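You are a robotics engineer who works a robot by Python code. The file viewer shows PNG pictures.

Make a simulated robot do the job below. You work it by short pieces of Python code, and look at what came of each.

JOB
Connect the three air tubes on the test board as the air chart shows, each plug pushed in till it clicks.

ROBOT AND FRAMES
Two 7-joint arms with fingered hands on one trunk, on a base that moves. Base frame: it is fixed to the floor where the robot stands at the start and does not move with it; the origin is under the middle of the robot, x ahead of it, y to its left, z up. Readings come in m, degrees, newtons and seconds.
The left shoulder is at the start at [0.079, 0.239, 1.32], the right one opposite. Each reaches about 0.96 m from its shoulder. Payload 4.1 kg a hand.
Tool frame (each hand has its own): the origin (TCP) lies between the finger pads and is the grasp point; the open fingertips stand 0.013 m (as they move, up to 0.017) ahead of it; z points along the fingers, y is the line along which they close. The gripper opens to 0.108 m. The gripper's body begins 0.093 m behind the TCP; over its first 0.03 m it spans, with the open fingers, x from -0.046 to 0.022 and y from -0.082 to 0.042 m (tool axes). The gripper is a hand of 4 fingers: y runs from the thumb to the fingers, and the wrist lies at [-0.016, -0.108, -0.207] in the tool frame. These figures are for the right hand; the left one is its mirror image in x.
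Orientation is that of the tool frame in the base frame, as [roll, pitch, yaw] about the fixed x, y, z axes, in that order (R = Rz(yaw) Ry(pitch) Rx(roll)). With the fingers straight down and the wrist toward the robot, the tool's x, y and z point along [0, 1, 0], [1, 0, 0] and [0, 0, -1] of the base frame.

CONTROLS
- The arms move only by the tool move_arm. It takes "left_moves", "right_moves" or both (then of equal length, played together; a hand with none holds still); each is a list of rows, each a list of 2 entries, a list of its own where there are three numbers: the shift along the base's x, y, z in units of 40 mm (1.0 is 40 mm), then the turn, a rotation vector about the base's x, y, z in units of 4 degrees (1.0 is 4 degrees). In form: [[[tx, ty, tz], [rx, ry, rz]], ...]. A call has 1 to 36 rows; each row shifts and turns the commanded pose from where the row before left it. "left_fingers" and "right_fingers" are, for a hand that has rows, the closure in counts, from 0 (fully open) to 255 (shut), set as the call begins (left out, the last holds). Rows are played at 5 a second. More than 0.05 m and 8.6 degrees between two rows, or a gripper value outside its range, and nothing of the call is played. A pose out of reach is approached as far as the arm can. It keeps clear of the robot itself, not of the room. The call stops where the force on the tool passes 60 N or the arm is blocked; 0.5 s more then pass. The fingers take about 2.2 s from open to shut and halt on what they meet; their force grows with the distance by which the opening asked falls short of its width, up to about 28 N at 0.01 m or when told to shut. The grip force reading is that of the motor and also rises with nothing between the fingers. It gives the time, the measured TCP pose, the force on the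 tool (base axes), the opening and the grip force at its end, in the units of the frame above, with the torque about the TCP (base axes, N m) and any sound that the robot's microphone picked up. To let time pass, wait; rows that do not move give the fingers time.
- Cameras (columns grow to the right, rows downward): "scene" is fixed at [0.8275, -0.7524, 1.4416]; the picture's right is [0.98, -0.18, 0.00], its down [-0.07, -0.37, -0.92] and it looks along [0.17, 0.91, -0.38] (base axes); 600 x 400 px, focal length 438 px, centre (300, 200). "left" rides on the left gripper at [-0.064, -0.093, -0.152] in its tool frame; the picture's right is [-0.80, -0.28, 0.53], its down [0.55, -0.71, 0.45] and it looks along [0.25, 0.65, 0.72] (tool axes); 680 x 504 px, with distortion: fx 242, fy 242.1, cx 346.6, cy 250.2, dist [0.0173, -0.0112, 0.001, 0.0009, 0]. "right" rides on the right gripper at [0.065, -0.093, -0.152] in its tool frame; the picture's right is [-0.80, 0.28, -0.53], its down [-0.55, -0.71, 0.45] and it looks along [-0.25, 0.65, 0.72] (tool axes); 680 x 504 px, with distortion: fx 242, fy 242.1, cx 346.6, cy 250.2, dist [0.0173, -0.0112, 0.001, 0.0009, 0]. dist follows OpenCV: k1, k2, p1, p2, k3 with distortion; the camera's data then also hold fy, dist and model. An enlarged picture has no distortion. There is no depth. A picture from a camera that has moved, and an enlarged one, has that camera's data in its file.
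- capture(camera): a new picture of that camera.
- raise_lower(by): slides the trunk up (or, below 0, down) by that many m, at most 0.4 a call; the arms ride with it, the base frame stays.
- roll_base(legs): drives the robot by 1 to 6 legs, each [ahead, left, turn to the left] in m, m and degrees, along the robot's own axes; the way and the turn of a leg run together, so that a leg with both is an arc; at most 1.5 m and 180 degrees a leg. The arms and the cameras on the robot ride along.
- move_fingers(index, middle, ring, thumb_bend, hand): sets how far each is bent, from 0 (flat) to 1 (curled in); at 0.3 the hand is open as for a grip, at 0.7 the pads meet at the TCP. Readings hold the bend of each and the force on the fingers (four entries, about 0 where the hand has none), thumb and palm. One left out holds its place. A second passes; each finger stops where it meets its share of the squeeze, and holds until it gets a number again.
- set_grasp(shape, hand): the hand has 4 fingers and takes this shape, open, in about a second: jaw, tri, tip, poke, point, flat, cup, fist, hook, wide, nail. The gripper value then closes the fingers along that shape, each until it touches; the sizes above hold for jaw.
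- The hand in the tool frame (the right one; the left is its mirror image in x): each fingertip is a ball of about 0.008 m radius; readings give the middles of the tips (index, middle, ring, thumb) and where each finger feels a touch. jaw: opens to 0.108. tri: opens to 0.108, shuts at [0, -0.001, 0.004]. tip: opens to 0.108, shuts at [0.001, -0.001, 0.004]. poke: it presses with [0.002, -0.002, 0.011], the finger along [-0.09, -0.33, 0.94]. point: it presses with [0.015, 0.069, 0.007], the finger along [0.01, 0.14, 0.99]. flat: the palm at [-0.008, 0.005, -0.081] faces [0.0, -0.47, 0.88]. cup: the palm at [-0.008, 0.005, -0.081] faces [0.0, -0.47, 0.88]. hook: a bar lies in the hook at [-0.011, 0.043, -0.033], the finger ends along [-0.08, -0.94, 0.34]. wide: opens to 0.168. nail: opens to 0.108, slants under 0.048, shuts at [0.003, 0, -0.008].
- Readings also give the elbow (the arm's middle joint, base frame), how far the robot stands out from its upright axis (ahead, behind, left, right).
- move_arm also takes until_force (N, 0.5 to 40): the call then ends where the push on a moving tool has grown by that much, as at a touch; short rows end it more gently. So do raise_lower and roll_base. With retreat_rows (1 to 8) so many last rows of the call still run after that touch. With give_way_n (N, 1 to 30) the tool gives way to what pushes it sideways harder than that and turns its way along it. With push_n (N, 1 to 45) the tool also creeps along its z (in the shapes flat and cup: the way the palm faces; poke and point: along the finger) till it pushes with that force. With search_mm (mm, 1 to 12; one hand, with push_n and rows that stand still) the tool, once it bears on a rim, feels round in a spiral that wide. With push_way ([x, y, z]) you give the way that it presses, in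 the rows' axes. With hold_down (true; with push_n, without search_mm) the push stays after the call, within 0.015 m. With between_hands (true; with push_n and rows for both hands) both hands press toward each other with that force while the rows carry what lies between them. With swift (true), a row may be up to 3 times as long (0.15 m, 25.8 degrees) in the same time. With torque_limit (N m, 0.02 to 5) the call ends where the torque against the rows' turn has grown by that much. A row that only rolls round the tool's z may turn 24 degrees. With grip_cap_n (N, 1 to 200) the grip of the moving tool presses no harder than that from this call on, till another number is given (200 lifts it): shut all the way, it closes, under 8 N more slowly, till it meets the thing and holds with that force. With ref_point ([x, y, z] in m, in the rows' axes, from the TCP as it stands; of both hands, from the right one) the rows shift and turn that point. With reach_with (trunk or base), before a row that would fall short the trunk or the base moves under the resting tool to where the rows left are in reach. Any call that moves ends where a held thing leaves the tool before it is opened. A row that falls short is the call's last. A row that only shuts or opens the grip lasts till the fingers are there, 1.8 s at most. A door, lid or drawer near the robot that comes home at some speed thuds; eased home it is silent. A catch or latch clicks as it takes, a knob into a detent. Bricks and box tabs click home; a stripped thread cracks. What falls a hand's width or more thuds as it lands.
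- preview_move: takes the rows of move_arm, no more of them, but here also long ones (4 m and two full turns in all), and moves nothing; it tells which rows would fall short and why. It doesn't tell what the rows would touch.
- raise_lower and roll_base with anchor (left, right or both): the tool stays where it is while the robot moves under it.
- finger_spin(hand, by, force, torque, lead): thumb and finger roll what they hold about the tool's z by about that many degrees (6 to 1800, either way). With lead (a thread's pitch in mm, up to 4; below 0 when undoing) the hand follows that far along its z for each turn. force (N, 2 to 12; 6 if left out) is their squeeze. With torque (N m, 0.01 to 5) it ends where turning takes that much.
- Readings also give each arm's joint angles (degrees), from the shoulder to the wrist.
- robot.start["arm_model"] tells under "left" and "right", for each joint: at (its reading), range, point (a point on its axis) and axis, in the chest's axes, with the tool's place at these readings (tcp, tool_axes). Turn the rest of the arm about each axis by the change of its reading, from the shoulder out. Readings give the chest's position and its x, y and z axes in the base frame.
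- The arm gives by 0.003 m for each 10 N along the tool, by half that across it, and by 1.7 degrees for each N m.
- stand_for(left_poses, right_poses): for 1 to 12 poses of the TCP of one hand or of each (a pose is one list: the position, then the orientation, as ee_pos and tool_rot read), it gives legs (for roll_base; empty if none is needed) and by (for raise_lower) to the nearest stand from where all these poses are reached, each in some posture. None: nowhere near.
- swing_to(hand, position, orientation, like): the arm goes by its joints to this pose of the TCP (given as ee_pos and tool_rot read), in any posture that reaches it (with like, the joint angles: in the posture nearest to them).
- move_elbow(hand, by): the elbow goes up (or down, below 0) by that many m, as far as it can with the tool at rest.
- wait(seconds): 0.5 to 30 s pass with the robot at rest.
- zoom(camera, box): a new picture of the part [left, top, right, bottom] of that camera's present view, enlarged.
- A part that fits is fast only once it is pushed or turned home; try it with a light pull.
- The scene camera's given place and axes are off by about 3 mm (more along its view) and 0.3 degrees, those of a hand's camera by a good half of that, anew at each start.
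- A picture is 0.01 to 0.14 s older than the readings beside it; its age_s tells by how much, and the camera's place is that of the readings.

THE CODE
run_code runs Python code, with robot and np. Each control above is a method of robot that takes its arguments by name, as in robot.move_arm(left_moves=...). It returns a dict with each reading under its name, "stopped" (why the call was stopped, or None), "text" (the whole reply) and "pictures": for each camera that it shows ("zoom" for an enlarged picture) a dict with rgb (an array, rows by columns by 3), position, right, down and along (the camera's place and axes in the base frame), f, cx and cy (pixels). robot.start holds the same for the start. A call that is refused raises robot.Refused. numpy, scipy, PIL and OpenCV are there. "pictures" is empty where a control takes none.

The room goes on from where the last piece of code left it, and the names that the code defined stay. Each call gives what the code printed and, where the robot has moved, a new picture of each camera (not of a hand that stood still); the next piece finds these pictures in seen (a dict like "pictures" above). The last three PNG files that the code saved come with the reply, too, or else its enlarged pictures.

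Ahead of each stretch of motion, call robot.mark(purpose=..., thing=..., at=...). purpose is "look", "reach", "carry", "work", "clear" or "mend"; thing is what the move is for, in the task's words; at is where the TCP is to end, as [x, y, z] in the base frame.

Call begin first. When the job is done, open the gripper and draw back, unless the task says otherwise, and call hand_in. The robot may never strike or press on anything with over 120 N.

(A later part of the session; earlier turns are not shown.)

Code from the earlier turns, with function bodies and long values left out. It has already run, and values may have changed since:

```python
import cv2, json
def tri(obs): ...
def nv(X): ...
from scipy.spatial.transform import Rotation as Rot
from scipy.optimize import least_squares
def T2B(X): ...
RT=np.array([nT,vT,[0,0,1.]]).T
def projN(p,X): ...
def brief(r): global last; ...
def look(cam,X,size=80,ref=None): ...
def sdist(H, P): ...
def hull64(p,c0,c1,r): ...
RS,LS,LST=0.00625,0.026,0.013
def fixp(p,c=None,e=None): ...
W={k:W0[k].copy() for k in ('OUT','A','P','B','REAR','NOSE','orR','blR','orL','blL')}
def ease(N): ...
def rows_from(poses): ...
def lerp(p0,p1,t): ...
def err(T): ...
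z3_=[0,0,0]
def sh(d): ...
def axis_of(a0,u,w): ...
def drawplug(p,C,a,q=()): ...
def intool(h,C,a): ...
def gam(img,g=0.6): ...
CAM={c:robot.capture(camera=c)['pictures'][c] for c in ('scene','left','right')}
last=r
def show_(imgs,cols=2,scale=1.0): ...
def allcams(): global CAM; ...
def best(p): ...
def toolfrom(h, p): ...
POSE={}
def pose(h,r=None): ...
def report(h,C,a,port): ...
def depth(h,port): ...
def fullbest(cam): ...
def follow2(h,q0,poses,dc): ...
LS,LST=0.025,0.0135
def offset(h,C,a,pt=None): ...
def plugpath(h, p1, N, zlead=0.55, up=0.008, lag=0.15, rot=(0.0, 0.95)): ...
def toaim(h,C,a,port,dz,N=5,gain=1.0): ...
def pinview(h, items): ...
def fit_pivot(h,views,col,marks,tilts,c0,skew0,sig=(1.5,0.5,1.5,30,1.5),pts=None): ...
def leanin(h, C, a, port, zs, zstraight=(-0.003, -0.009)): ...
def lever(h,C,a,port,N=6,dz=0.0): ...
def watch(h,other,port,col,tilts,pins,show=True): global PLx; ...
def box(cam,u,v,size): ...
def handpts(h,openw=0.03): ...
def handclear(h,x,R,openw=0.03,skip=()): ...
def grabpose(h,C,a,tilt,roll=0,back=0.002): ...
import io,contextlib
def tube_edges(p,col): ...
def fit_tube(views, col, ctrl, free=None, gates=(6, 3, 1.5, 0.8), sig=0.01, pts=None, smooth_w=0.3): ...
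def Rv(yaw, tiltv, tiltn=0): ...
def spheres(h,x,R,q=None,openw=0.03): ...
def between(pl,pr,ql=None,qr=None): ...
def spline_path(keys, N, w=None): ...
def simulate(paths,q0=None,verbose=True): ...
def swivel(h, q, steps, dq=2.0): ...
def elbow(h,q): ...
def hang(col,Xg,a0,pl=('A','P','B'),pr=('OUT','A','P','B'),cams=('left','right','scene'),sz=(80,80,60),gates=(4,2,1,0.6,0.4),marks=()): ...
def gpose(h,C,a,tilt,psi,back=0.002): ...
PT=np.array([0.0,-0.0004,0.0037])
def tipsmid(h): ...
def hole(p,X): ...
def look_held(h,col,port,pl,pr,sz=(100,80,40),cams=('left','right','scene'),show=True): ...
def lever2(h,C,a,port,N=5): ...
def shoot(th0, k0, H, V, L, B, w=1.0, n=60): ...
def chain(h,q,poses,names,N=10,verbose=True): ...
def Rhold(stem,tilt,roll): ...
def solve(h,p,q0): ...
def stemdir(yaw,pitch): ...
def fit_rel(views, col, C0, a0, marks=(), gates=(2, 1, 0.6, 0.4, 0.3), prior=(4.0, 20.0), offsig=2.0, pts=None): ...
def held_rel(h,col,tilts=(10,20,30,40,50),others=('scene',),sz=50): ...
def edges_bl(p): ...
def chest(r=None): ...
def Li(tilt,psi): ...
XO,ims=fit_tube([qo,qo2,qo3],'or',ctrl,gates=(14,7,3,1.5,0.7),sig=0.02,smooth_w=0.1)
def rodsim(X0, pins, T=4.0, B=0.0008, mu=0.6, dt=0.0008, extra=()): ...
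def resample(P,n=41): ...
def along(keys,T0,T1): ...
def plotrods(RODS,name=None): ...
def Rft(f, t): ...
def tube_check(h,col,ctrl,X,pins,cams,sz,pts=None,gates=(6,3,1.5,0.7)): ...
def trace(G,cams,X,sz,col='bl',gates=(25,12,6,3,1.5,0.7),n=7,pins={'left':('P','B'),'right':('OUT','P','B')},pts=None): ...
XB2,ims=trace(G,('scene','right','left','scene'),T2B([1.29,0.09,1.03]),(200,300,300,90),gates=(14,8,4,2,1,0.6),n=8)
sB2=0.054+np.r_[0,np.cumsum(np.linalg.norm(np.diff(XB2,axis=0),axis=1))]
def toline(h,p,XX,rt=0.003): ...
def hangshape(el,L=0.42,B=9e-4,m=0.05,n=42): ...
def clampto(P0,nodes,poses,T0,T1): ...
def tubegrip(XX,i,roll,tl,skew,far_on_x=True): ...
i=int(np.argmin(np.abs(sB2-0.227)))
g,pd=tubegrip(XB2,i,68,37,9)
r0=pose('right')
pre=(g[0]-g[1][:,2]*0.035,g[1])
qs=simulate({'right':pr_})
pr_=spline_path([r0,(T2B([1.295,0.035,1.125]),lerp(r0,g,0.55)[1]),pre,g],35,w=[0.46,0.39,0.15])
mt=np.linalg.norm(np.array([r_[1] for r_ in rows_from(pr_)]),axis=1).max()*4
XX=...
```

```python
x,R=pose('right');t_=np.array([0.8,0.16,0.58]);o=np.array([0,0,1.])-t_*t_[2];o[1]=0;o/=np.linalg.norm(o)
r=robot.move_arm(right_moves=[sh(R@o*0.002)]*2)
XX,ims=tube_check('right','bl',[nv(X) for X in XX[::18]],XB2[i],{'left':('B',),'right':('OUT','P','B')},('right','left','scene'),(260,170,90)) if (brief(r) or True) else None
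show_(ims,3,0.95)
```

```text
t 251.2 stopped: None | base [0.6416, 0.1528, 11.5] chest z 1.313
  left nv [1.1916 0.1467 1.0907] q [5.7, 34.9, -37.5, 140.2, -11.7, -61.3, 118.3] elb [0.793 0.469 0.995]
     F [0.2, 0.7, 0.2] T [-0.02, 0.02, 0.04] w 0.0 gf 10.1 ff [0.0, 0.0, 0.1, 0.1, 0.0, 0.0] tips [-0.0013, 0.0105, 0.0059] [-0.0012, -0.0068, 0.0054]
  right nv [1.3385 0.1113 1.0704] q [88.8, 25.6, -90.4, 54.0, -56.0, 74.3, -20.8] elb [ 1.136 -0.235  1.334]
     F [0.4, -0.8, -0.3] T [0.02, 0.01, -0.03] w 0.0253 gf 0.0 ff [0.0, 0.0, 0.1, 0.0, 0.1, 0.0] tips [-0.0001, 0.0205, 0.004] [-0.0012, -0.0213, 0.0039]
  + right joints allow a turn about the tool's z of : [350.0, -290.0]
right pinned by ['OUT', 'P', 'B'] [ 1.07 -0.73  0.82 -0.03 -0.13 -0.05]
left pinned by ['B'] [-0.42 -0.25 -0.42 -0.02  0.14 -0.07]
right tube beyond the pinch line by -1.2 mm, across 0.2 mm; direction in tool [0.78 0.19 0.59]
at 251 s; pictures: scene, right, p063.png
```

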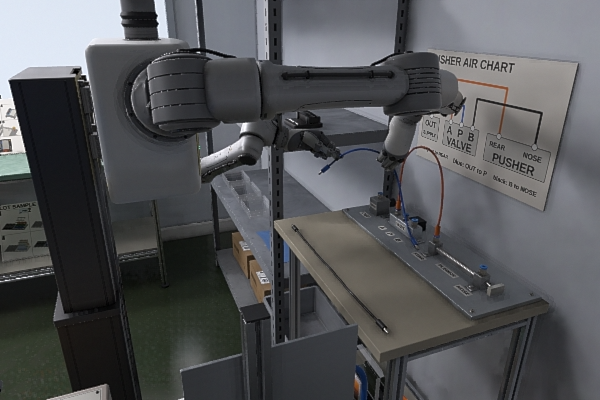

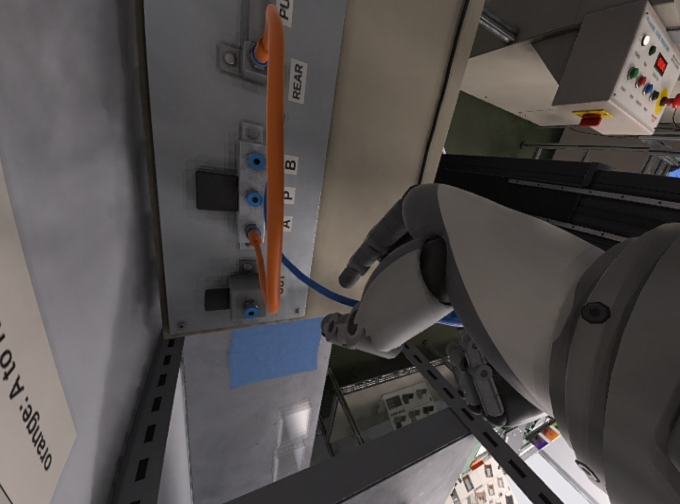

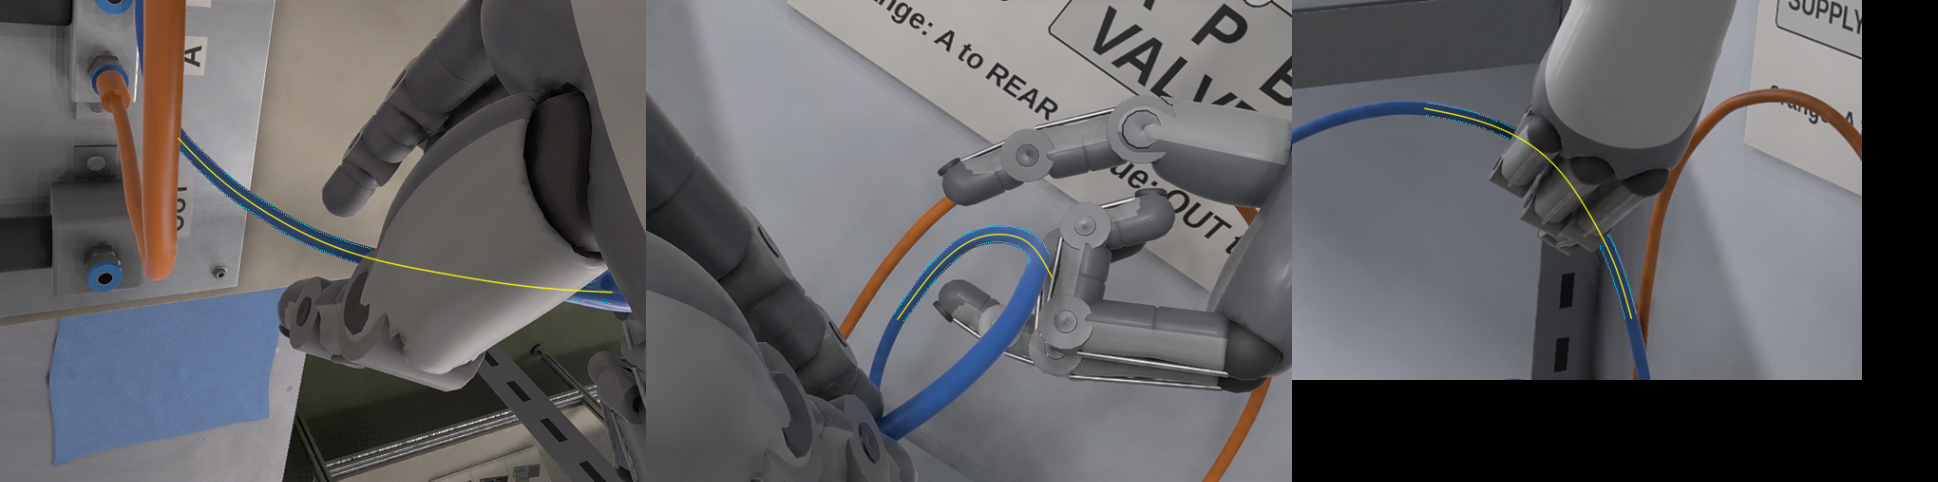

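```python
r=robot.move_arm(right_moves=[sh(z3_)]*2,right_fingers=255,grip_cap_n=10);brief(r)
XX,ims=tube_check('right','bl',[nv(X) for X in XX[::14]],XB2[i],{'left':('B',),'right':('OUT','P','B')},('right','left','scene'),(200,130,90))
show_(ims,3,0.95)
x,R=pose('right');L_=(XX-x)@R;k=int(np.argmin(np.linalg.norm(L_-PT,axis=1)));tR=L_[k+3]-L_[k-3];tR/=np.linalg.norm(tR);print(tR)
```

```text
t 252.9 stopped: None | base [0.6416, 0.1528, 11.5] chest z 1.313
  left nv [1.1916 0.1467 1.0907] q [5.7, 35.0, -37.5, 140.2, -11.7, -61.3, 118.3] elb [0.793 0.469 0.995]
     F [1.4, -0.1, 0.1] T [0.01, 0.01, 0.03] w 0.0 gf 9.8 ff [0.0, 0.0, 0.0, 0.0, 0.0, 0.0] tips [-0.0013, 0.0105, 0.0059] [-0.0012, -0.0068, 0.0054]
  right nv [1.3384 0.1114 1.0705] q [88.8, 25.6, -90.4, 54.0, -56.0, 74.3, -20.8] elb [ 1.136 -0.235  1.334]
     F [0.4, 0.6, 0.1] T [-0.06, 0.04, -0.03] w 0.0001 gf 9.9 ff [0.1, 0.0, 0.0, 0.0, 0.0, 0.0] tips [0.0014, 0.0081, 0.0044] [0.0014, -0.0102, 0.0053]
  + left_mean force : [-0.25, -0.04, 0.05]
  + right_mean force : [-0.17, 0.04, 0.06]
  + right joints allow a turn about the tool's z of : [350.0, -290.0]
right pinned by ['OUT', 'P', 'B'] [ 1.03 -0.71  0.84 -0.02 -0.12 -0.06]
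left pinned by ['B'] [-0.42 -0.26 -0.42 -0.02  0.14 -0.07]
right tube beyond the pinch line by 3.6 mm, across 4.0 mm; direction in tool [ 0.97 -0.09  0.24]
[ 0.965  -0.0876  0.2471]
at 253 s; pictures: scene, right, p064.png
```

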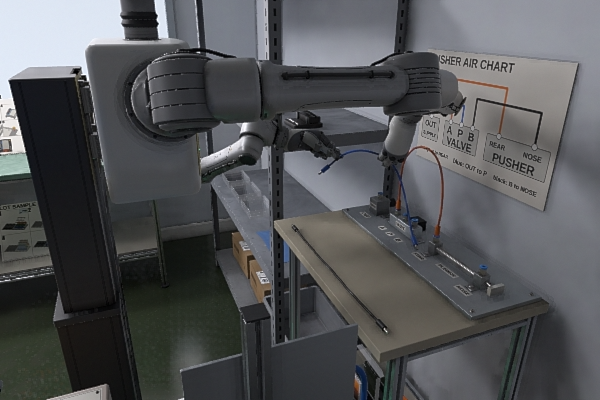

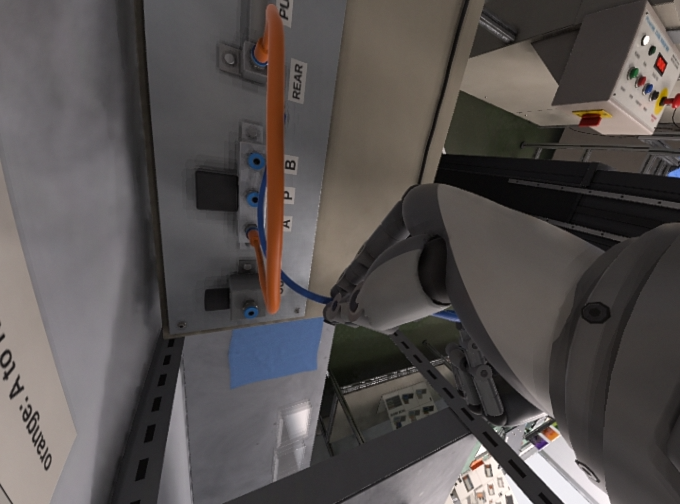

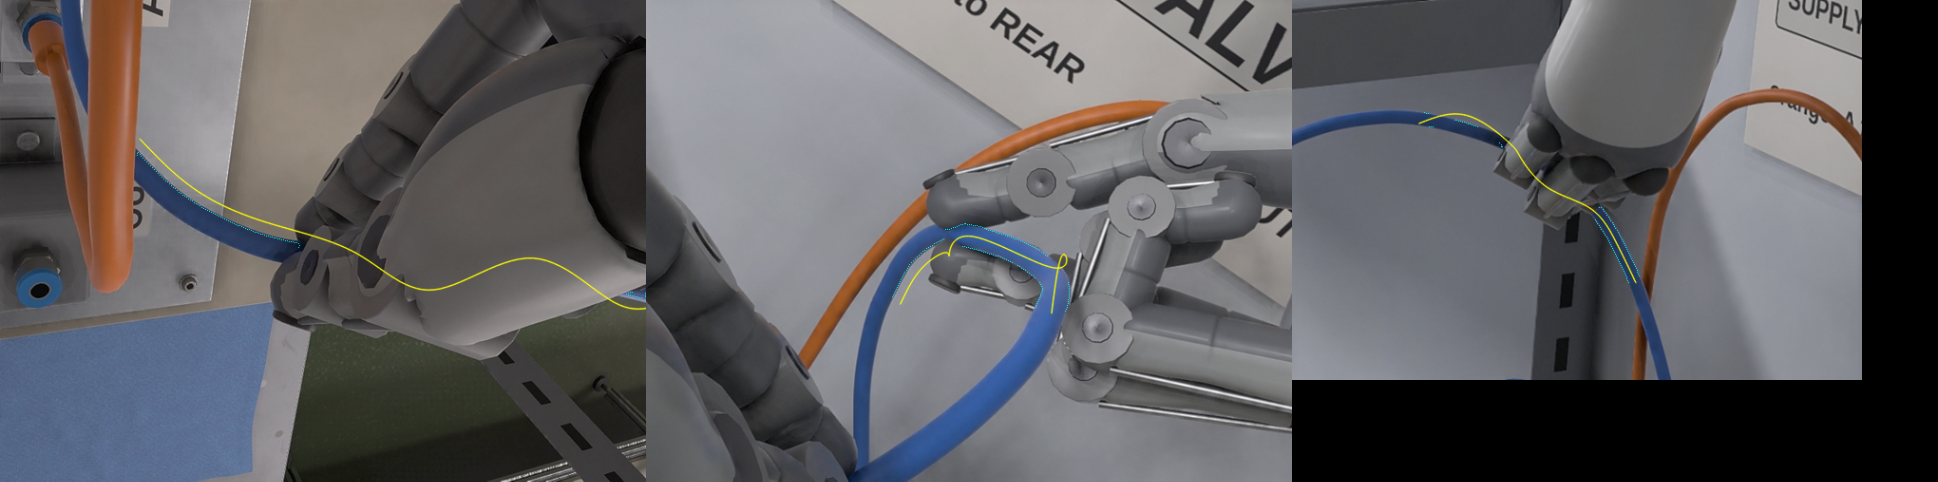

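```python
r0=pose('right');l0=pose('left');rh=(T2B([1.295,0.10,1.19]),Rv(6,34));lw=(T2B([1.19,0.215,1.02]),Li(35,15))
N=34
pr_=[r0]*4+spline_path([r0,(T2B([1.31,0.10,1.115]),lerp(r0,rh,0.15)[1]),(T2B([1.288,0.095,1.17]),lerp(r0,rh,0.55)[1]),rh],N-4,w=[0.22,0.36,0.42])
pl_=[l0]*4+spline_path([l0,(T2B([1.172,0.175,1.095]),lerp(l0,lw,0.25)[1]),(T2B([1.175,0.21,1.06]),lerp(l0,lw,0.7)[1]),lw],16)+[lw]*(N-20)
qs=simulate({'left':pl_,'right':pr_});print(np.round(np.array(qs['right'])[::4]))
print('orange',min(toline('right',p,XO) for p in pr_))
mt=max(np.linalg.norm(np.array([r_[1] for r_ in rows_from(p)]),axis=1).max()*4 for p in (pr_,pl_));print('max turn',mt)
```

```text
short left 0.0313 [  5.  38. -41. 144. -21. -74. 127.]
   short left 0.0219 [ -1.  19. -31. 144. -22. -75. 106.]
left end q [ -1.   6. -35. 127. -49. -87. 117.] arm (0.04, 'rpost') hand (0.041, 'rpost', 41) max dq 27.7
right end q [ 100.   47.  -89.   96. -105.   37.  -90.] arm (0.098, 'wall') hand (0.06, 'wall', 53) max dq 3.4
between ((0.081, 0, 32), 0)
[[  89.   26.  -90.   54.  -56.   74.  -21.]
 [  89.   25.  -90.   54.  -56.   75.  -21.]
 [  91.   28.  -90.   60.  -58.   73.  -22.]
 [  94.   32.  -90.   68.  -63.   71.  -26.]
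 [  98.   36.  -90.   77.  -72.   68.  -35.]
 [ 101.   40.  -90.   86.  -83.   62.  -48.]
 [ 102.   43.  -89.   92.  -93.   54.  -62.]
 [ 101.   45.  -89.   95. -101.   46.  -75.]
 [ 100.   47.  -89.   96. -104.   39.  -86.]]
orange 0.029
max turn 6.900822749106414
at 253 s; pictures: none, as the robot has not moved
```

```python
lw=(T2B([1.20,0.215,1.02]),Li(35,15))
pl_=[l0]*4+spline_path([l0,(T2B([1.187,0.172,1.08]),lerp(l0,lw,0.2)[1]),(T2B([1.195,0.205,1.045]),lerp(l0,lw,0.65)[1]),lw],16)+[lw]*(N-20)
with contextlib.redirect_stdout(io.StringIO()) as ff: qs=simulate({'left':pl_,'right':pr_})
print(ff.getvalue(),np.array(qs['left'])[:,3].max())
if 'short' not in ff.getvalue():
    robot.mark(purpose='carry',thing='blue tube: lift it by its middle so both plugs hang free',at=[float(v) for v in rh[0]])
    r=robot.move_arm(left_moves=rows_from(pl_),right_moves=rows_from(pr_),left_fingers=197);brief(r)
    allcams();show_([gam(look('scene',T2B([1.3,0.1,1.03]),200)['rgb'],0.75),gam(CAM['right']['rgb'],0.75)],2)
```

```text
left end q [  5.  15. -41. 127. -44. -94. 126.] arm (0.04, 'rpost') hand (0.044, 'shelf', 41) max dq 2.9
right end q [ 100.   47.  -89.   96. -105.   37.  -90.] arm (0.098, 'wall') hand (0.06, 'wall', 53) max dq 3.4
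between ((0.081, 0, 32), 0)
 141.21430258139785
t 262.0 stopped: None | base [0.6416, 0.1528, 11.5] chest z 1.3123
  left nv [1.2    0.2136 1.0206] q [5.2, 14.7, -40.7, 126.8, -44.2, -94.0, 125.5] elb [0.789 0.34  0.942]
     F [-0.2, -0.2, 0.2] T [0.01, -0.01, 0.0] w 0.0264 gf 0.2 ff [0.1, 0.0, 0.0, 0.1, 0.1, 0.0] tips [0.0004, 0.0201, 0.0038] [0.0004, -0.0209, 0.0033]
  right nv [1.2944 0.1003 1.1911] q [100.2, 46.8, -89.5, 96.1, -104.2, 37.0, -89.8] elb [ 1.095 -0.344  1.444]
     F [0.4, -0.5, -0.6] T [-0.02, -0.01, 0.0] w 0.0001 gf 10.5 ff [0.1, 0.0, 0.1, 0.0, 0.0, 0.1] tips [0.0058, 0.0062, 0.0051] [0.0007, -0.0071, 0.0051]
  + left joints allow a turn about the tool's z of : [240.0, -40.0]
  + right joints allow a turn about the tool's z of : [360.0, -20.0]
at 262 s; pictures: scene, right, left, p065.png
```

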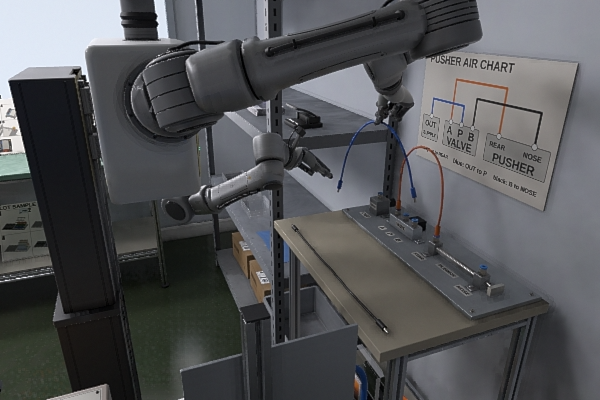

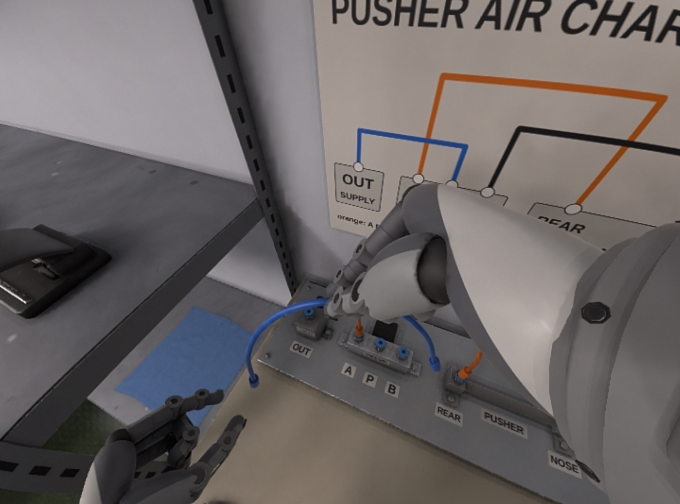

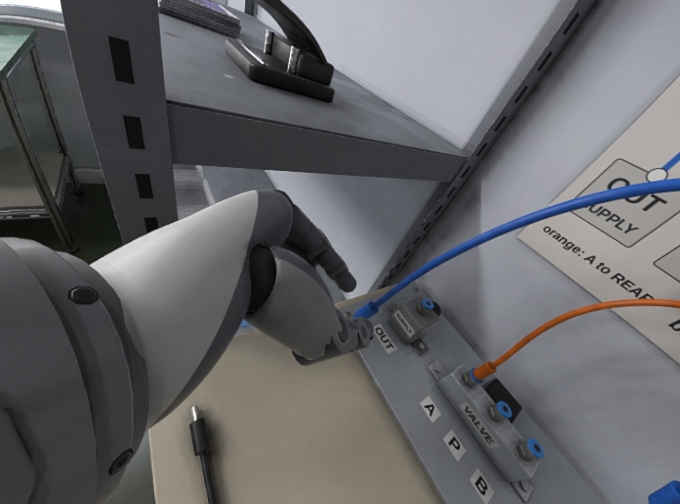

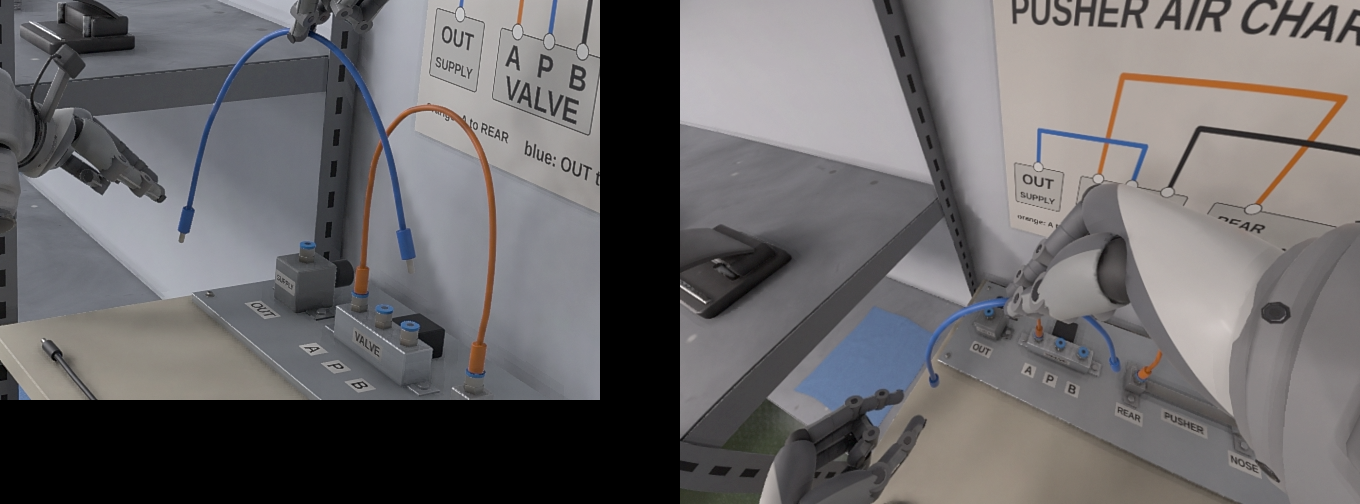

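```python
Xg,e=tri([(fixp(dict(CAM['left'],cam='left')),367,311),(fixp(dict(CAM['right'],cam='right')),254,380),(fixp(dict(CAM['scene'],cam='scene')),340,185)]);print(nv(Xg),e)
a0=T2B([-0.1,0.15,-0.98]);a0/=np.linalg.norm(a0)
C,a,ims,V=hang('bl',Xg,a0,pl=('OUT','P','B'),pr=('OUT','P','B'),sz=(80,70,50));CH,aH=C,a
x,R=pose('right');show_(ims+[gam(look('right',x+R@PT,100)['rgb'],0.7),gam(look('scene',x+R@PT,45)['rgb'],0.7)],3,0.95)
```

```text
[1.2449 0.2202 0.9728] [1.1, 0.2, 1.2]
left pinned by ['OUT', 'P', 'B'] [-0.44  0.09  0.01 -0.    0.05  0.01]
right pinned by ['OUT', 'P', 'B'] [-0.43  0.07  0.12  0.04  0.09  0.01]
plug [1.2428 0.2193 0.9738] axis [-0.077  0.227 -0.971] pitch 76.1
at 262 s; pictures: p066.png
```

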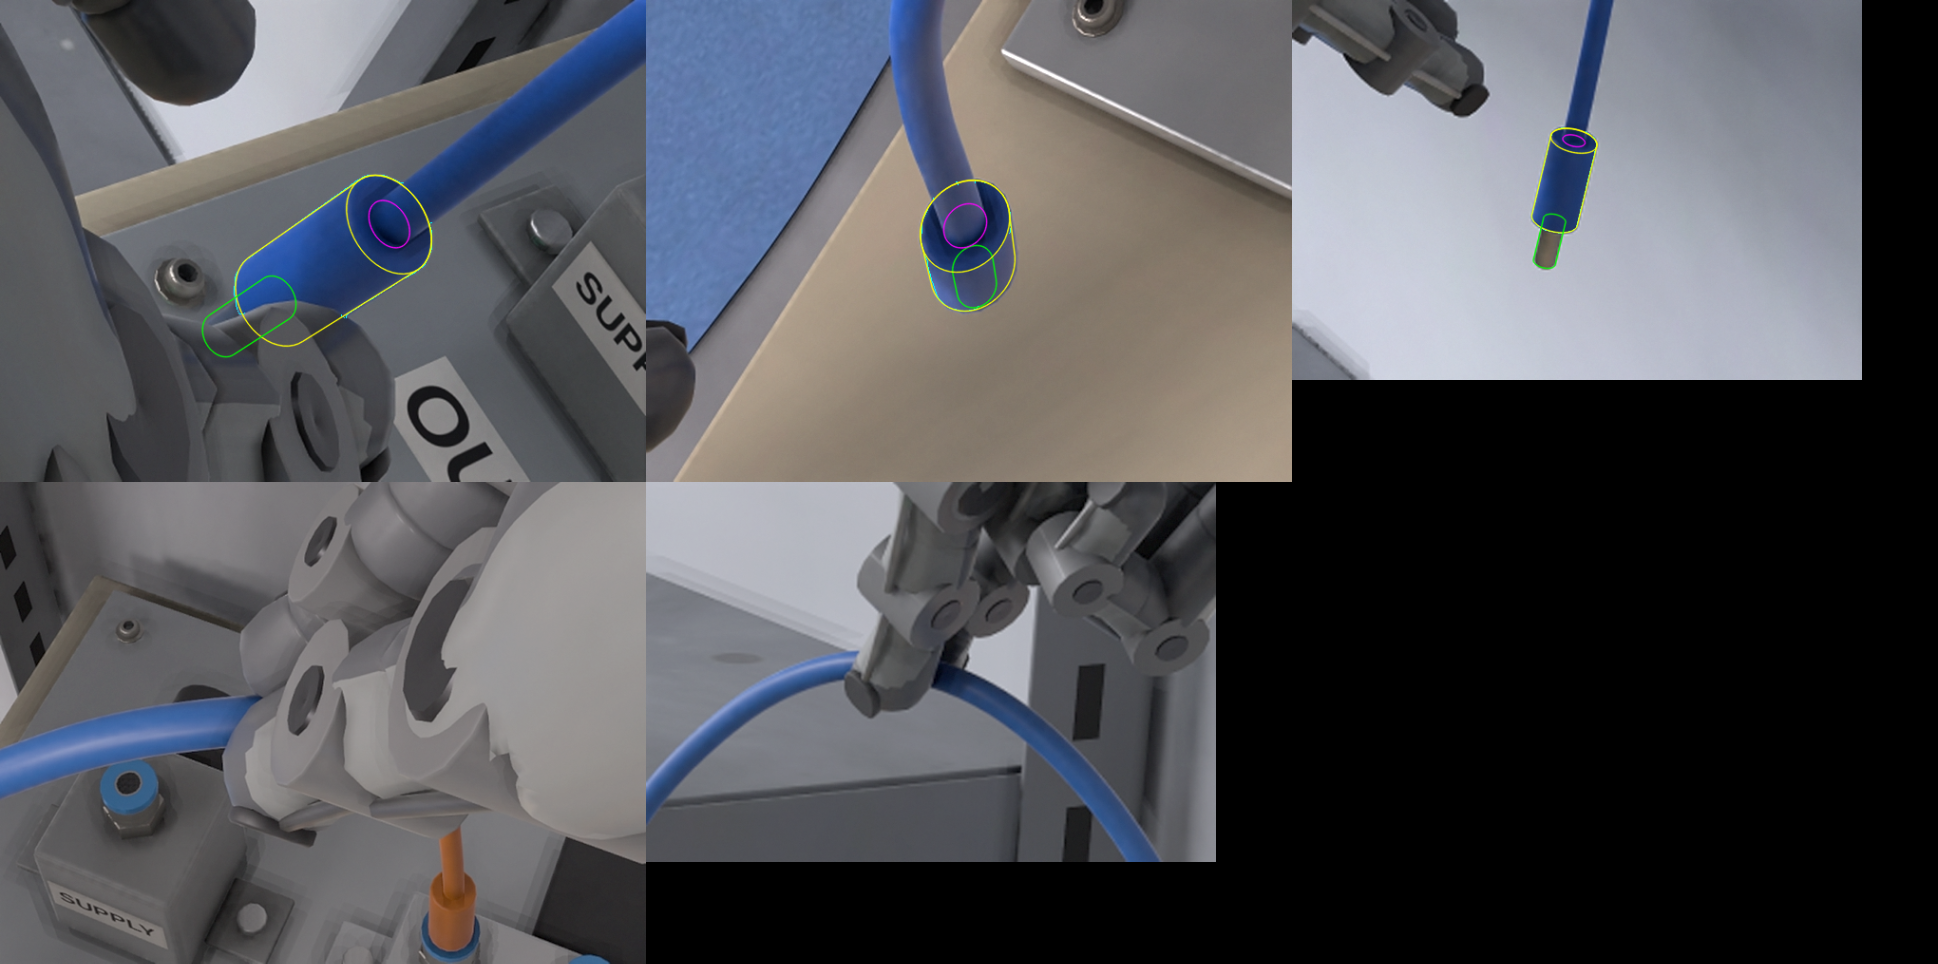

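```python
g=gpose('left',CH,aH,38,15);perp=g[1][:,2]-aH*(aH@g[1][:,2]);perp/=np.linalg.norm(perp)
pre=(g[0]-perp*0.018-g[1][:,2]*0.008,g[1])
pl_=spline_path([pose('left'),pre,g],10,w=[0.6,0.4]);qs=simulate({'left':pl_})
gO=gpose('left',W['OUT']+[0,0,0.035],np.array([0,0,-1.]),38,15);rO=(T2B([1.35,0.115,1.172]),Rv(-10,32))
simulate({'left':[lerp(g,gO,t) for t in ease(10)],'right':[lerp(pose('right'),rO,t) for t in ease(10)]},{'left':qs['left'][-1],'right':last['right_joint angles']});print(toline('right',rO,XO))
robot.mark(purpose='reach',thing='blue plug for port OUT',at=[float(v) for v in g[0]])
r=robot.move_arm(left_moves=rows_from(pl_));brief(r)
C,a,ims,V=hang('bl',CH,aH,pl=('OUT','P','B'),pr=('OUT','P','B'),sz=(100,70,50),gates=(2,1,0.6,0.4))
print('moved',nv(C-CH)*1000);intool('left',C,a);offset('left',C,a);show_(ims,3,0.95)
```

```text
left end q [ 12.  15. -42. 114. -44. -97. 120.] arm (0.097, 'rpost') hand (0.055, 'shelf', 41) max dq 1.9
between ((0.108, 52, 18), 10)
left end q [ 24.  13. -32.  93. -31. -80. 131.] arm (0.032, 'rpost') hand (0.03, 'OUT', 12) max dq 2.8
right end q [ 102.   38.  -91.   88. -114.   47.  -72.] arm (0.195, 'wall') hand (0.105, 'wall', 6) max dq 2.5
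between ((0.042, 52, 12), 10)
0.058
t 265.0 stopped: None | base [0.6416, 0.1528, 11.5] chest z 1.3129
  left nv [1.2413 0.2206 0.9786] q [11.5, 15.5, -41.6, 113.8, -44.0, -96.3, 120.3] elb [0.832 0.343 0.953]
     F [0.2, -0.2, 0.2] T [-0.03, 0.0, -0.03] w 0.0264 gf 0.0 ff [0.1, 0.1, 0.0, 0.1, 0.1, 0.0] tips [0.0004, 0.0201, 0.0038] [0.0004, -0.0209, 0.0033]
  right nv [1.2943 0.1002 1.1912] q [100.1, 46.8, -89.5, 96.2, -104.4, 37.0, -89.5] elb [ 1.094 -0.34   1.445]
     F [0.2, 0.0, -1.0] T [0.01, -0.01, 0.02] w 0.0001 gf 10.1 ff [0.0, 0.0, 0.0, 0.0, 0.0, 0.0] tips [0.0058, 0.0062, 0.0051] [0.0007, -0.0071, 0.0051]
  + left joints allow a turn about the tool's z of : [360.0, -50.0]
left pinned by ['OUT', 'P', 'B'] [ 0.15 -0.21 -0.52 -0.04  0.05 -0.05]
right pinned by ['OUT', 'P', 'B'] [-0.43  0.04  0.11  0.03  0.09  0.  ]
plug [1.2421 0.2209 0.9736] axis [ 0.024  0.306 -0.952] pitch 72.1
moved [-0.693  1.62  -0.297]
left plug in tool: centre [2.8 0.6 4.8] axis [0.736 0.11  0.668] tilt 42.3 skew 6.3
left pinch from plug centre: along stem -2.9, across -0.7, deeper 1.1 mm
at 265 s; pictures: scene, left, p067.png
```

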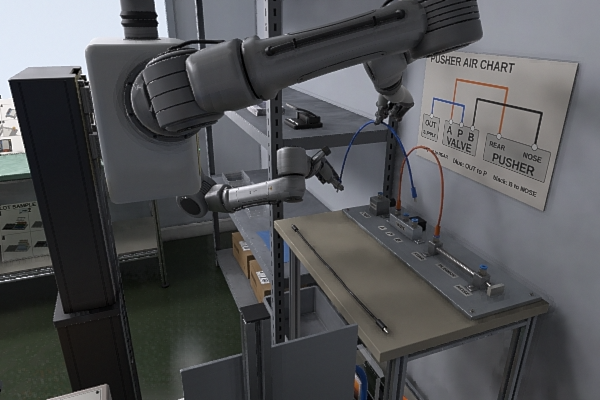

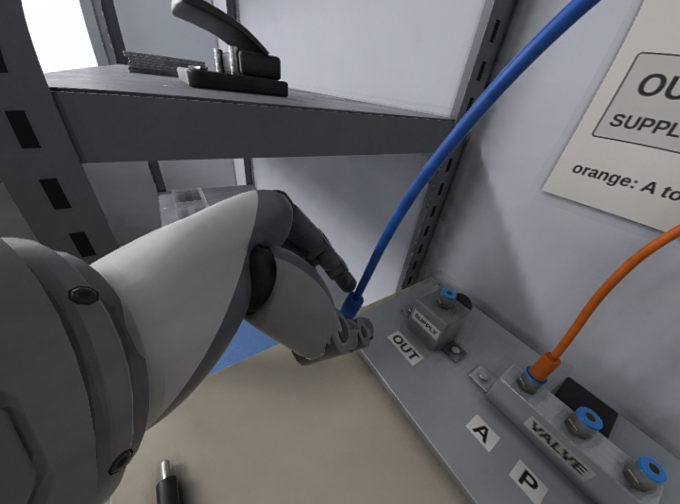

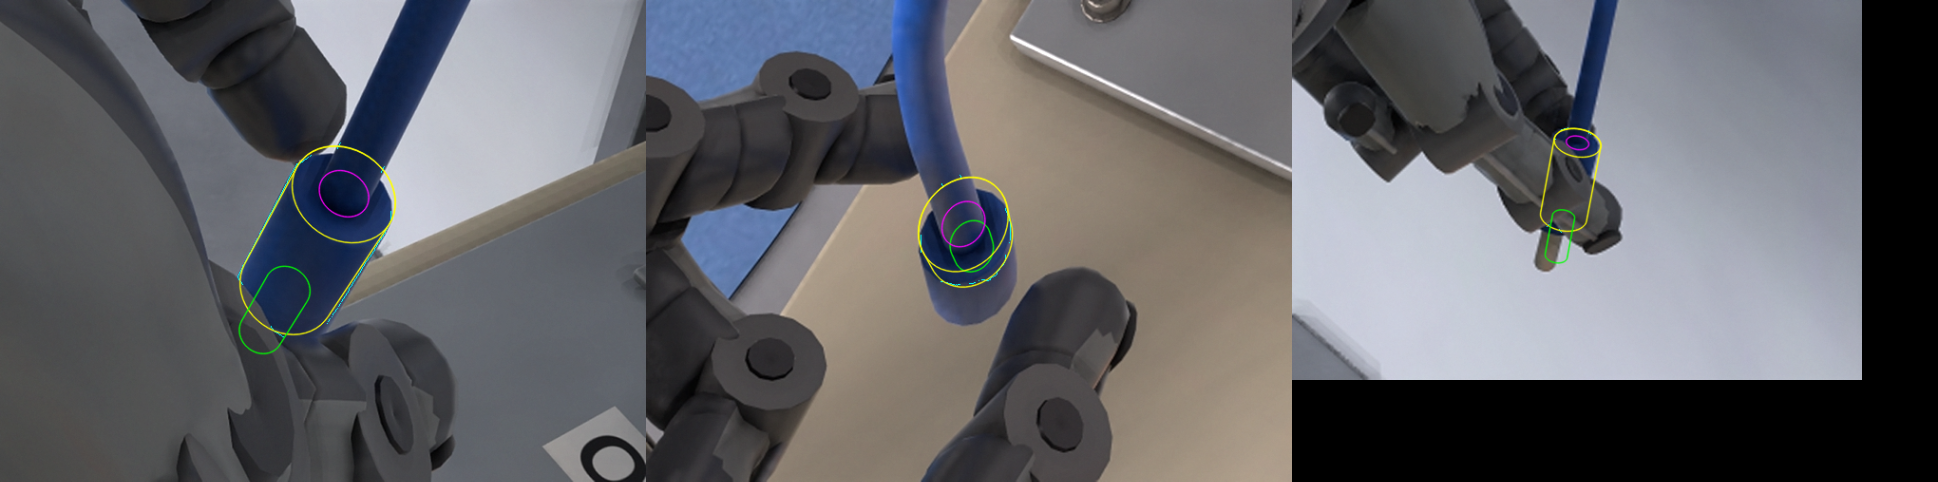

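```python
from scipy.ndimage import map_coordinates
def plug_edges(img,col):
    g=cv2.GaussianBlur(255*(img/255.)**0.6,(0,0),1.3);gx=cv2.Sobel(g,cv2.CV_64F,1,0)/8;gy=cv2.Sobel(g,cv2.CV_64F,0,1)/8
    a,b,c=(gx*gx).sum(2),(gx*gy).sum(2),(gy*gy).sum(2);th=0.5*np.arctan2(2*b,a-c);M=np.sqrt(0.5*(a+c+np.hypot(a-c,2*b)))
    yy,xx=np.nonzero(M>2.2);nx,ny=np.cos(th[yy,xx]),np.sin(th[yy,xx]);s=lambda A,k:map_coordinates(A,[yy+k*ny,xx+k*nx],order=1,mode='nearest')
    m0,m1,m2=M[yy,xx],s(M,1),s(M,-1);ok=(m0>=m1)&(m0>m2);sub=np.clip(0.5*(m2-m1)/(m2+m1-2*m0-1e-9),-0.5,0.5)
    f=cv2.GaussianBlur(img.astype(float),(0,0),1.0);S=f.sum(2)+1
    if col=='bl': q=(f[...,2]-f[...,0])/S;thr,dl=0.07,0.05
    elif col=='or': q=(f[...,0]-f[...,2])/S;thr,dl=0.15,0.08
    else: q=-np.log(S/765);thr,dl=1.2,0.15
    qa,qb=s(q,3.5),s(q,-3.5);ok&=(np.maximum(qa,qb)>thr)&(np.abs(qa-qb)>dl);sg=np.where(qa>qb,-1,1)
    return np.c_[xx+sub*nx+0.5,yy+sub*ny+0.5][ok],np.c_[nx*sg,ny*sg][ok]
def fit_plug(views,col,C0,a0,marks=(),gates=(2,1.2,0.7,0.4,0.3),prior=(3.0,20.0),starts=None):
    E=[plug_edges(p['rgb'],col) for p in views];E=[(P[::2],Nn[::2]) for P,Nn in E]
    pxs=[p['f']/((C0-p['position'])@p['along'])/1000 for p in views]
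    un=lambda x:(C0+x[:3]/1000,axis_of(a0,x[3]/57.3,x[4]/57.3))
    def Hs(x):
        C,a=un(x);return [hull64(p,C-a*LS/2,C+a*LS/2,RS) for p in views]
    def mres(x):
        C,a=un(x);o=[]
        for i,s,u,v,sg in marks: o+=list((projN(views[i],(C+a*s)[None])[0]-[u,v])/sg)
        return np.r_[o,x[:3]/prior[0],x[3:]/prior[1]]
    def pick(x,g):
        Q=[]
        for H,(P,Nn),px in zip(Hs(x),E,pxs):
            if not len(P): Q.append(P);continue
            d=sdist(H,P);k=np.abs(d)<g*px
            if k.any():
                P1,N1=P[k],Nn[k];al=(sdist(H,P1+N1)-sdist(H,P1-N1))/2*np.sign(-sdist(H,H.mean(0)[None])[0]);Q.append(P1[al>0.9])
            else: Q.append(P[k])
        return Q
    bst=None
    for x in ([np.zeros(5)] if starts is None else starts):
        x=np.array(x,float)
        if marks: x=least_squares(mres,x).x
        for g in gates:
            Q=pick(x,g)
            x=least_squares(lambda x:np.concatenate([sdist(H,q)/px/0.15/np.sqrt(px) for H,q,px in zip(Hs(x),Q,pxs) if len(q)]+[mres(x)]),x,loss='soft_l1',f_scale=0.5,max_nfev=12).x
        Q=pick(x,0.25);sc=sum(len(q)/px for q,px in zip(Q,pxs))
        if bst is None or sc>bst[0]: bst=(sc,x,Q)
    C,a=un(bst[1]);return C,a,[drawplug(p,C,a,q) for p,q in zip(views,bst[2])]
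def hang(col,Xg,a0,pl=('OUT','P','B'),pr=('OUT','P','B'),cams=('left','right','scene'),sz=(80,80,60),gates=(4,2,1,0.6,0.4),marks=(),starts=None):
    allcams();V=[]
    for c,s in zip(('left','right','scene'),sz):
        if c not in cams: continue
        q=look(c,Xg,s)
        if c!='scene':
            pinview(c,[(k,look(c,W[k],70)) for k in (pl if c=='left' else pr)]);POSE[c]=(last,toolfrom(c,q))
        V.append(best(q))
    C,a,ims=fit_plug(V,col,Xg,a0,marks=marks,gates=gates,prior=(6,40),starts=starts)
    print('plug',nv(C),'axis',np.round(nv(a),3),'pitch',round(np.degrees(np.arcsin(-a[2])),1))
    return C,a,ims,V
C,a,ims,V=hang('bl',CH,aH,sz=(100,70,50),gates=(1.5,1,0.6,0.4))
print('moved',nv(C-CH)*1000);intool('left',C,a);offset('left',C,a);show_(ims,3,0.95)
```

```text
left pinned by ['OUT', 'P', 'B'] [ 0.15 -0.22 -0.52 -0.04  0.05 -0.05]
right pinned by ['OUT', 'P', 'B'] [-0.43  0.04  0.11  0.03  0.09  0.  ]
plug [1.2452 0.2222 0.9735] axis [-0.211  0.145 -0.967] pitch 75.2
moved [ 2.4101  2.9363 -0.3592]
left plug in tool: centre [1.3 2.7 7. ] axis [ 0.847 -0.106  0.521] tilt 31.6 skew -6.1
left pinch from plug centre: along stem -2.5, across -3.4, deeper -2.1 mm
at 265 s; pictures: p068.png
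```

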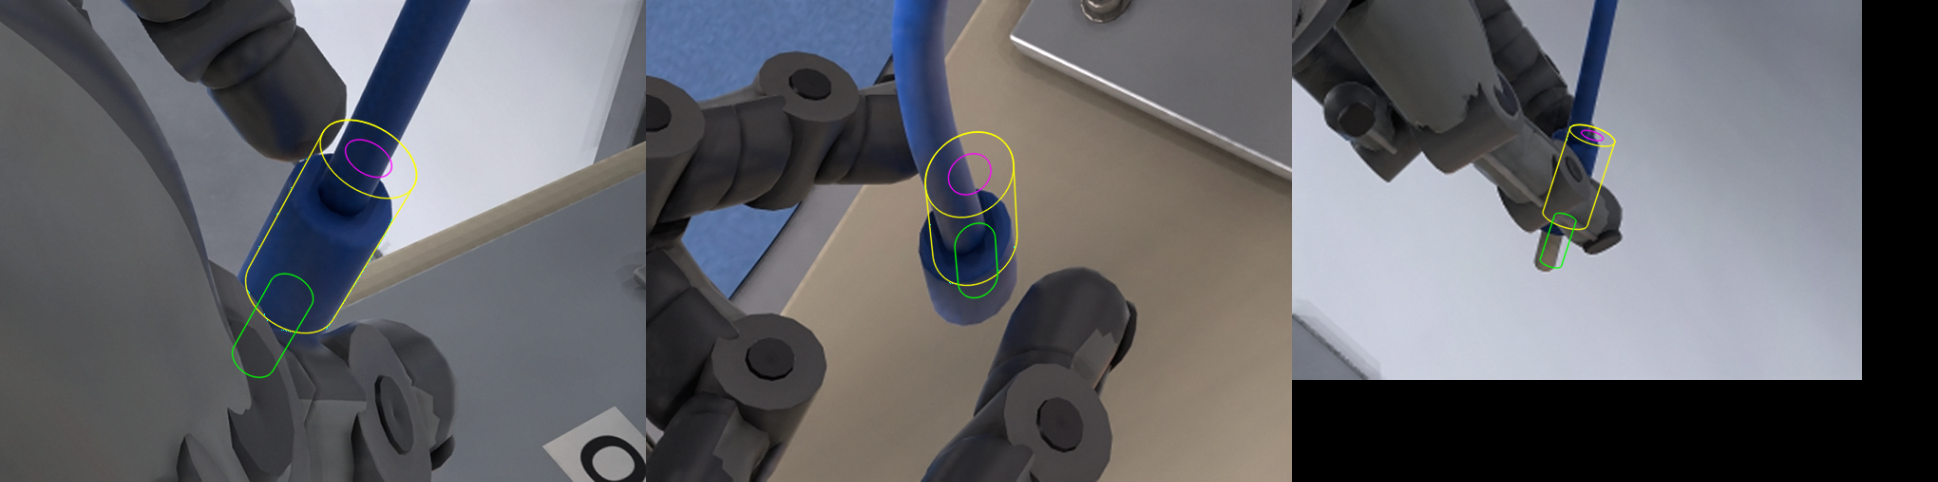

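```python
ims=[]
for p in V:
    P,Nn=plug_edges(p['rgb'],'bl');img=drawplug(p,CH,aH,P);ims.append(img)
    H=hull64(p,CH-aH*LS/2,CH+aH*LS/2,RS);print(len(P),sdist(H,H.mean(0)[None]))
show_(ims,3,0.95)
```

```text
2018 [-54.5875]
3017 [-46.695]
844 [-24.7081]
at 265 s; pictures: p069.png
```

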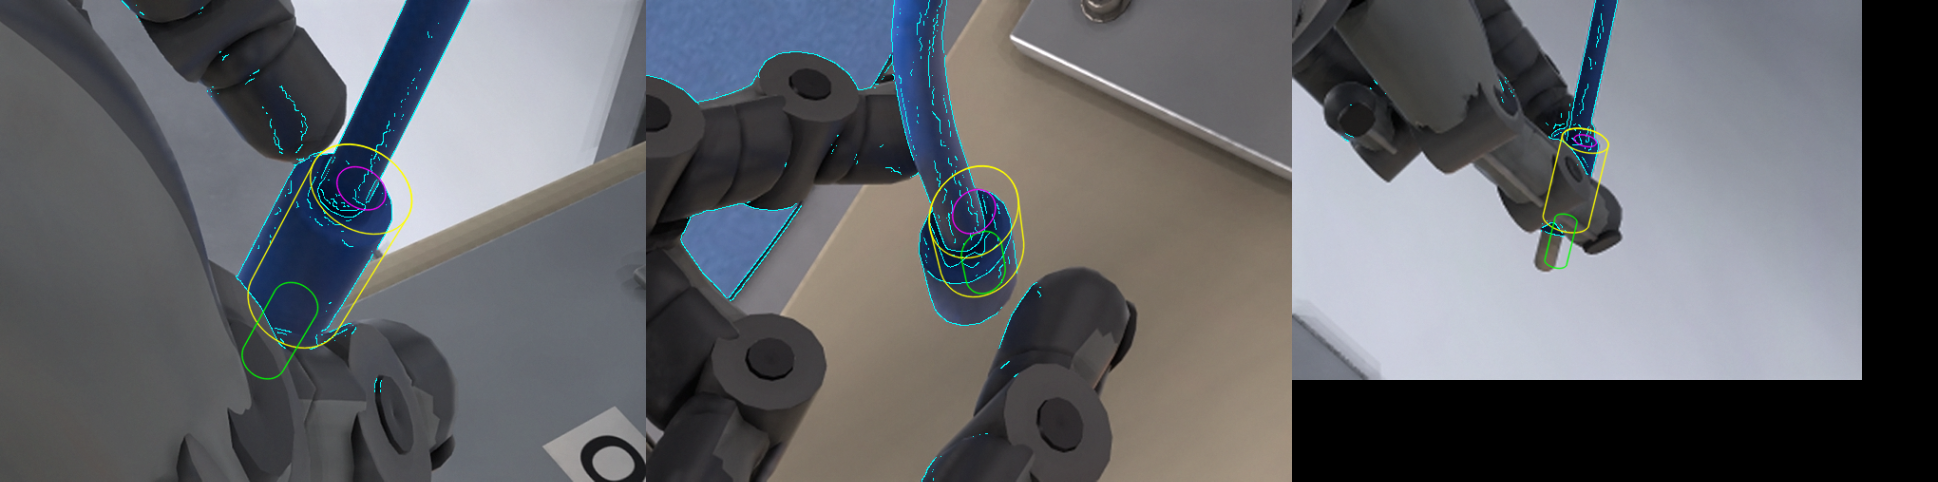

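```python
def grid(d=3,ang=0):
    S=[np.zeros(5)]+[np.r_[T2B(v)*d,0,0] for v in ([1,0,0],[-1,0,0],[0,1,0],[0,-1,0],[.7,.7,0],[-.7,.7,0],[.7,-.7,0],[-.7,-.7,0])]
    if ang: S+=[np.r_[0,0,0,i*ang,j*ang] for i,j in ((1,0),(-1,0),(0,1),(0,-1))]
    return S
C,a,ims=fit_plug(V,'bl',CH,aH,gates=(2,1,0.6,0.4),prior=(6,20),starts=grid(3))
print('moved',nv(C-CH)*1000,nv(a));intool('left',C,a);offset('left',C,a);show_(ims,3,0.95)
```

```text
moved [-3.1496 -0.426   0.4738] [-0.0637  0.252  -0.9656]
left plug in tool: centre [ 3.3 -1.8  2.6] axis [0.785 0.033 0.619] tilt 38.2 skew 1.9
left pinch from plug centre: along stem -1.8, across 1.5, deeper 2.9 mm
at 265 s; pictures: p070.png
```

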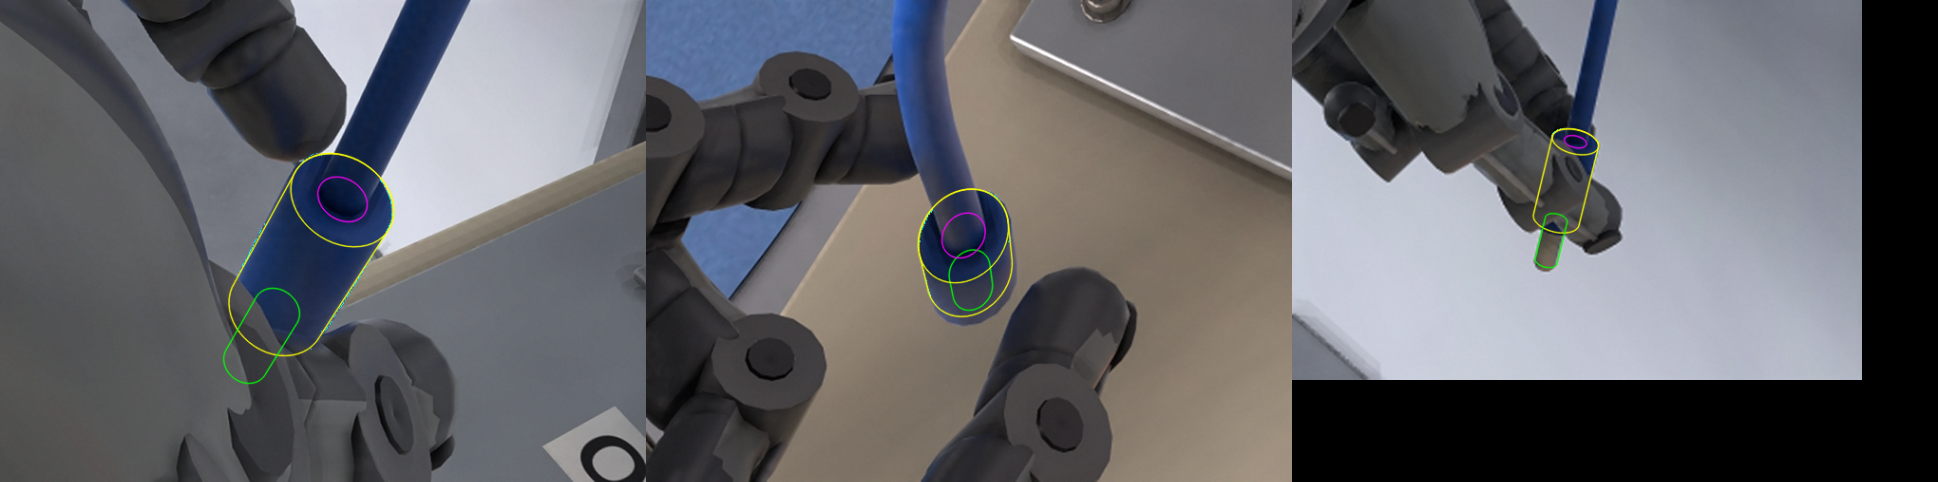

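```python
def align(h,C,a,back=0.002,deep=0.0):
    x,R=pose(h);o=R[:,2]-a*(a@R[:,2]);o/=np.linalg.norm(o);return C-a*back+o*deep-(x+R@PT)
CH,aH=C,a;d=align('left',C,a);print(nv(d)*1000)
r=robot.move_arm(left_moves=[sh(d/2)]*2);brief(r)
C,a,ims,V=hang('bl',CH,aH,sz=(100,70,50),gates=(2,1,0.6,0.4),starts=grid(2))
print('moved',nv(C-CH)*1000);intool('left',C,a);offset('left',C,a);show_(ims,3,0.95)
```

```text
[-3.1288 -0.7261  0.1801]
t 265.9 stopped: None | base [0.6416, 0.1528, 11.5] chest z 1.3129
  left nv [1.2377 0.2196 0.9786] q [11.2, 15.4, -41.8, 114.1, -44.3, -96.5, 120.3] elb [0.833 0.341 0.95 ]
     F [0.2, 0.9, -1.1] T [-0.02, 0.01, 0.01] w 0.0264 gf 0.0 ff [0.0, 0.0, 0.0, 0.1, 0.0, 0.0] tips [0.0004, 0.0201, 0.0038] [0.0004, -0.0209, 0.0033]
  right nv [1.2944 0.1003 1.1911] q [100.1, 46.8, -89.5, 96.2, -104.4, 36.9, -89.6] elb [ 1.094 -0.34   1.445]
     F [-0.2, 0.2, -0.1] T [0.01, 0.02, 0.0] w 0.0001 gf 9.2 ff [0.0, 0.0, 0.0, 0.0, 0.1, 0.0] tips [0.0058, 0.0062, 0.0051] [0.0007, -0.0071, 0.0051]
  + left joints allow a turn about the tool's z of : [360.0, -50.0]
left pinned by ['OUT', 'P', 'B'] [-0.47  0.06 -0.19 -0.    0.07  0.01]
right pinned by ['OUT', 'P', 'B'] [-0.44  0.05  0.12  0.03  0.09  0.  ]
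plug [1.239  0.2181 0.9745] axis [-0.103  0.208 -0.973] pitch 76.5
moved [-0.6404 -0.7843  0.1508]
left plug in tool: centre [ 1.9 -1.1  4.2] axis [ 0.801 -0.02   0.598] tilt 36.8 skew -1.2
left pinch from plug centre: along stem -1.9, across 0.6, deeper 0.7 mm
at 266 s; pictures: scene, p071.png
```

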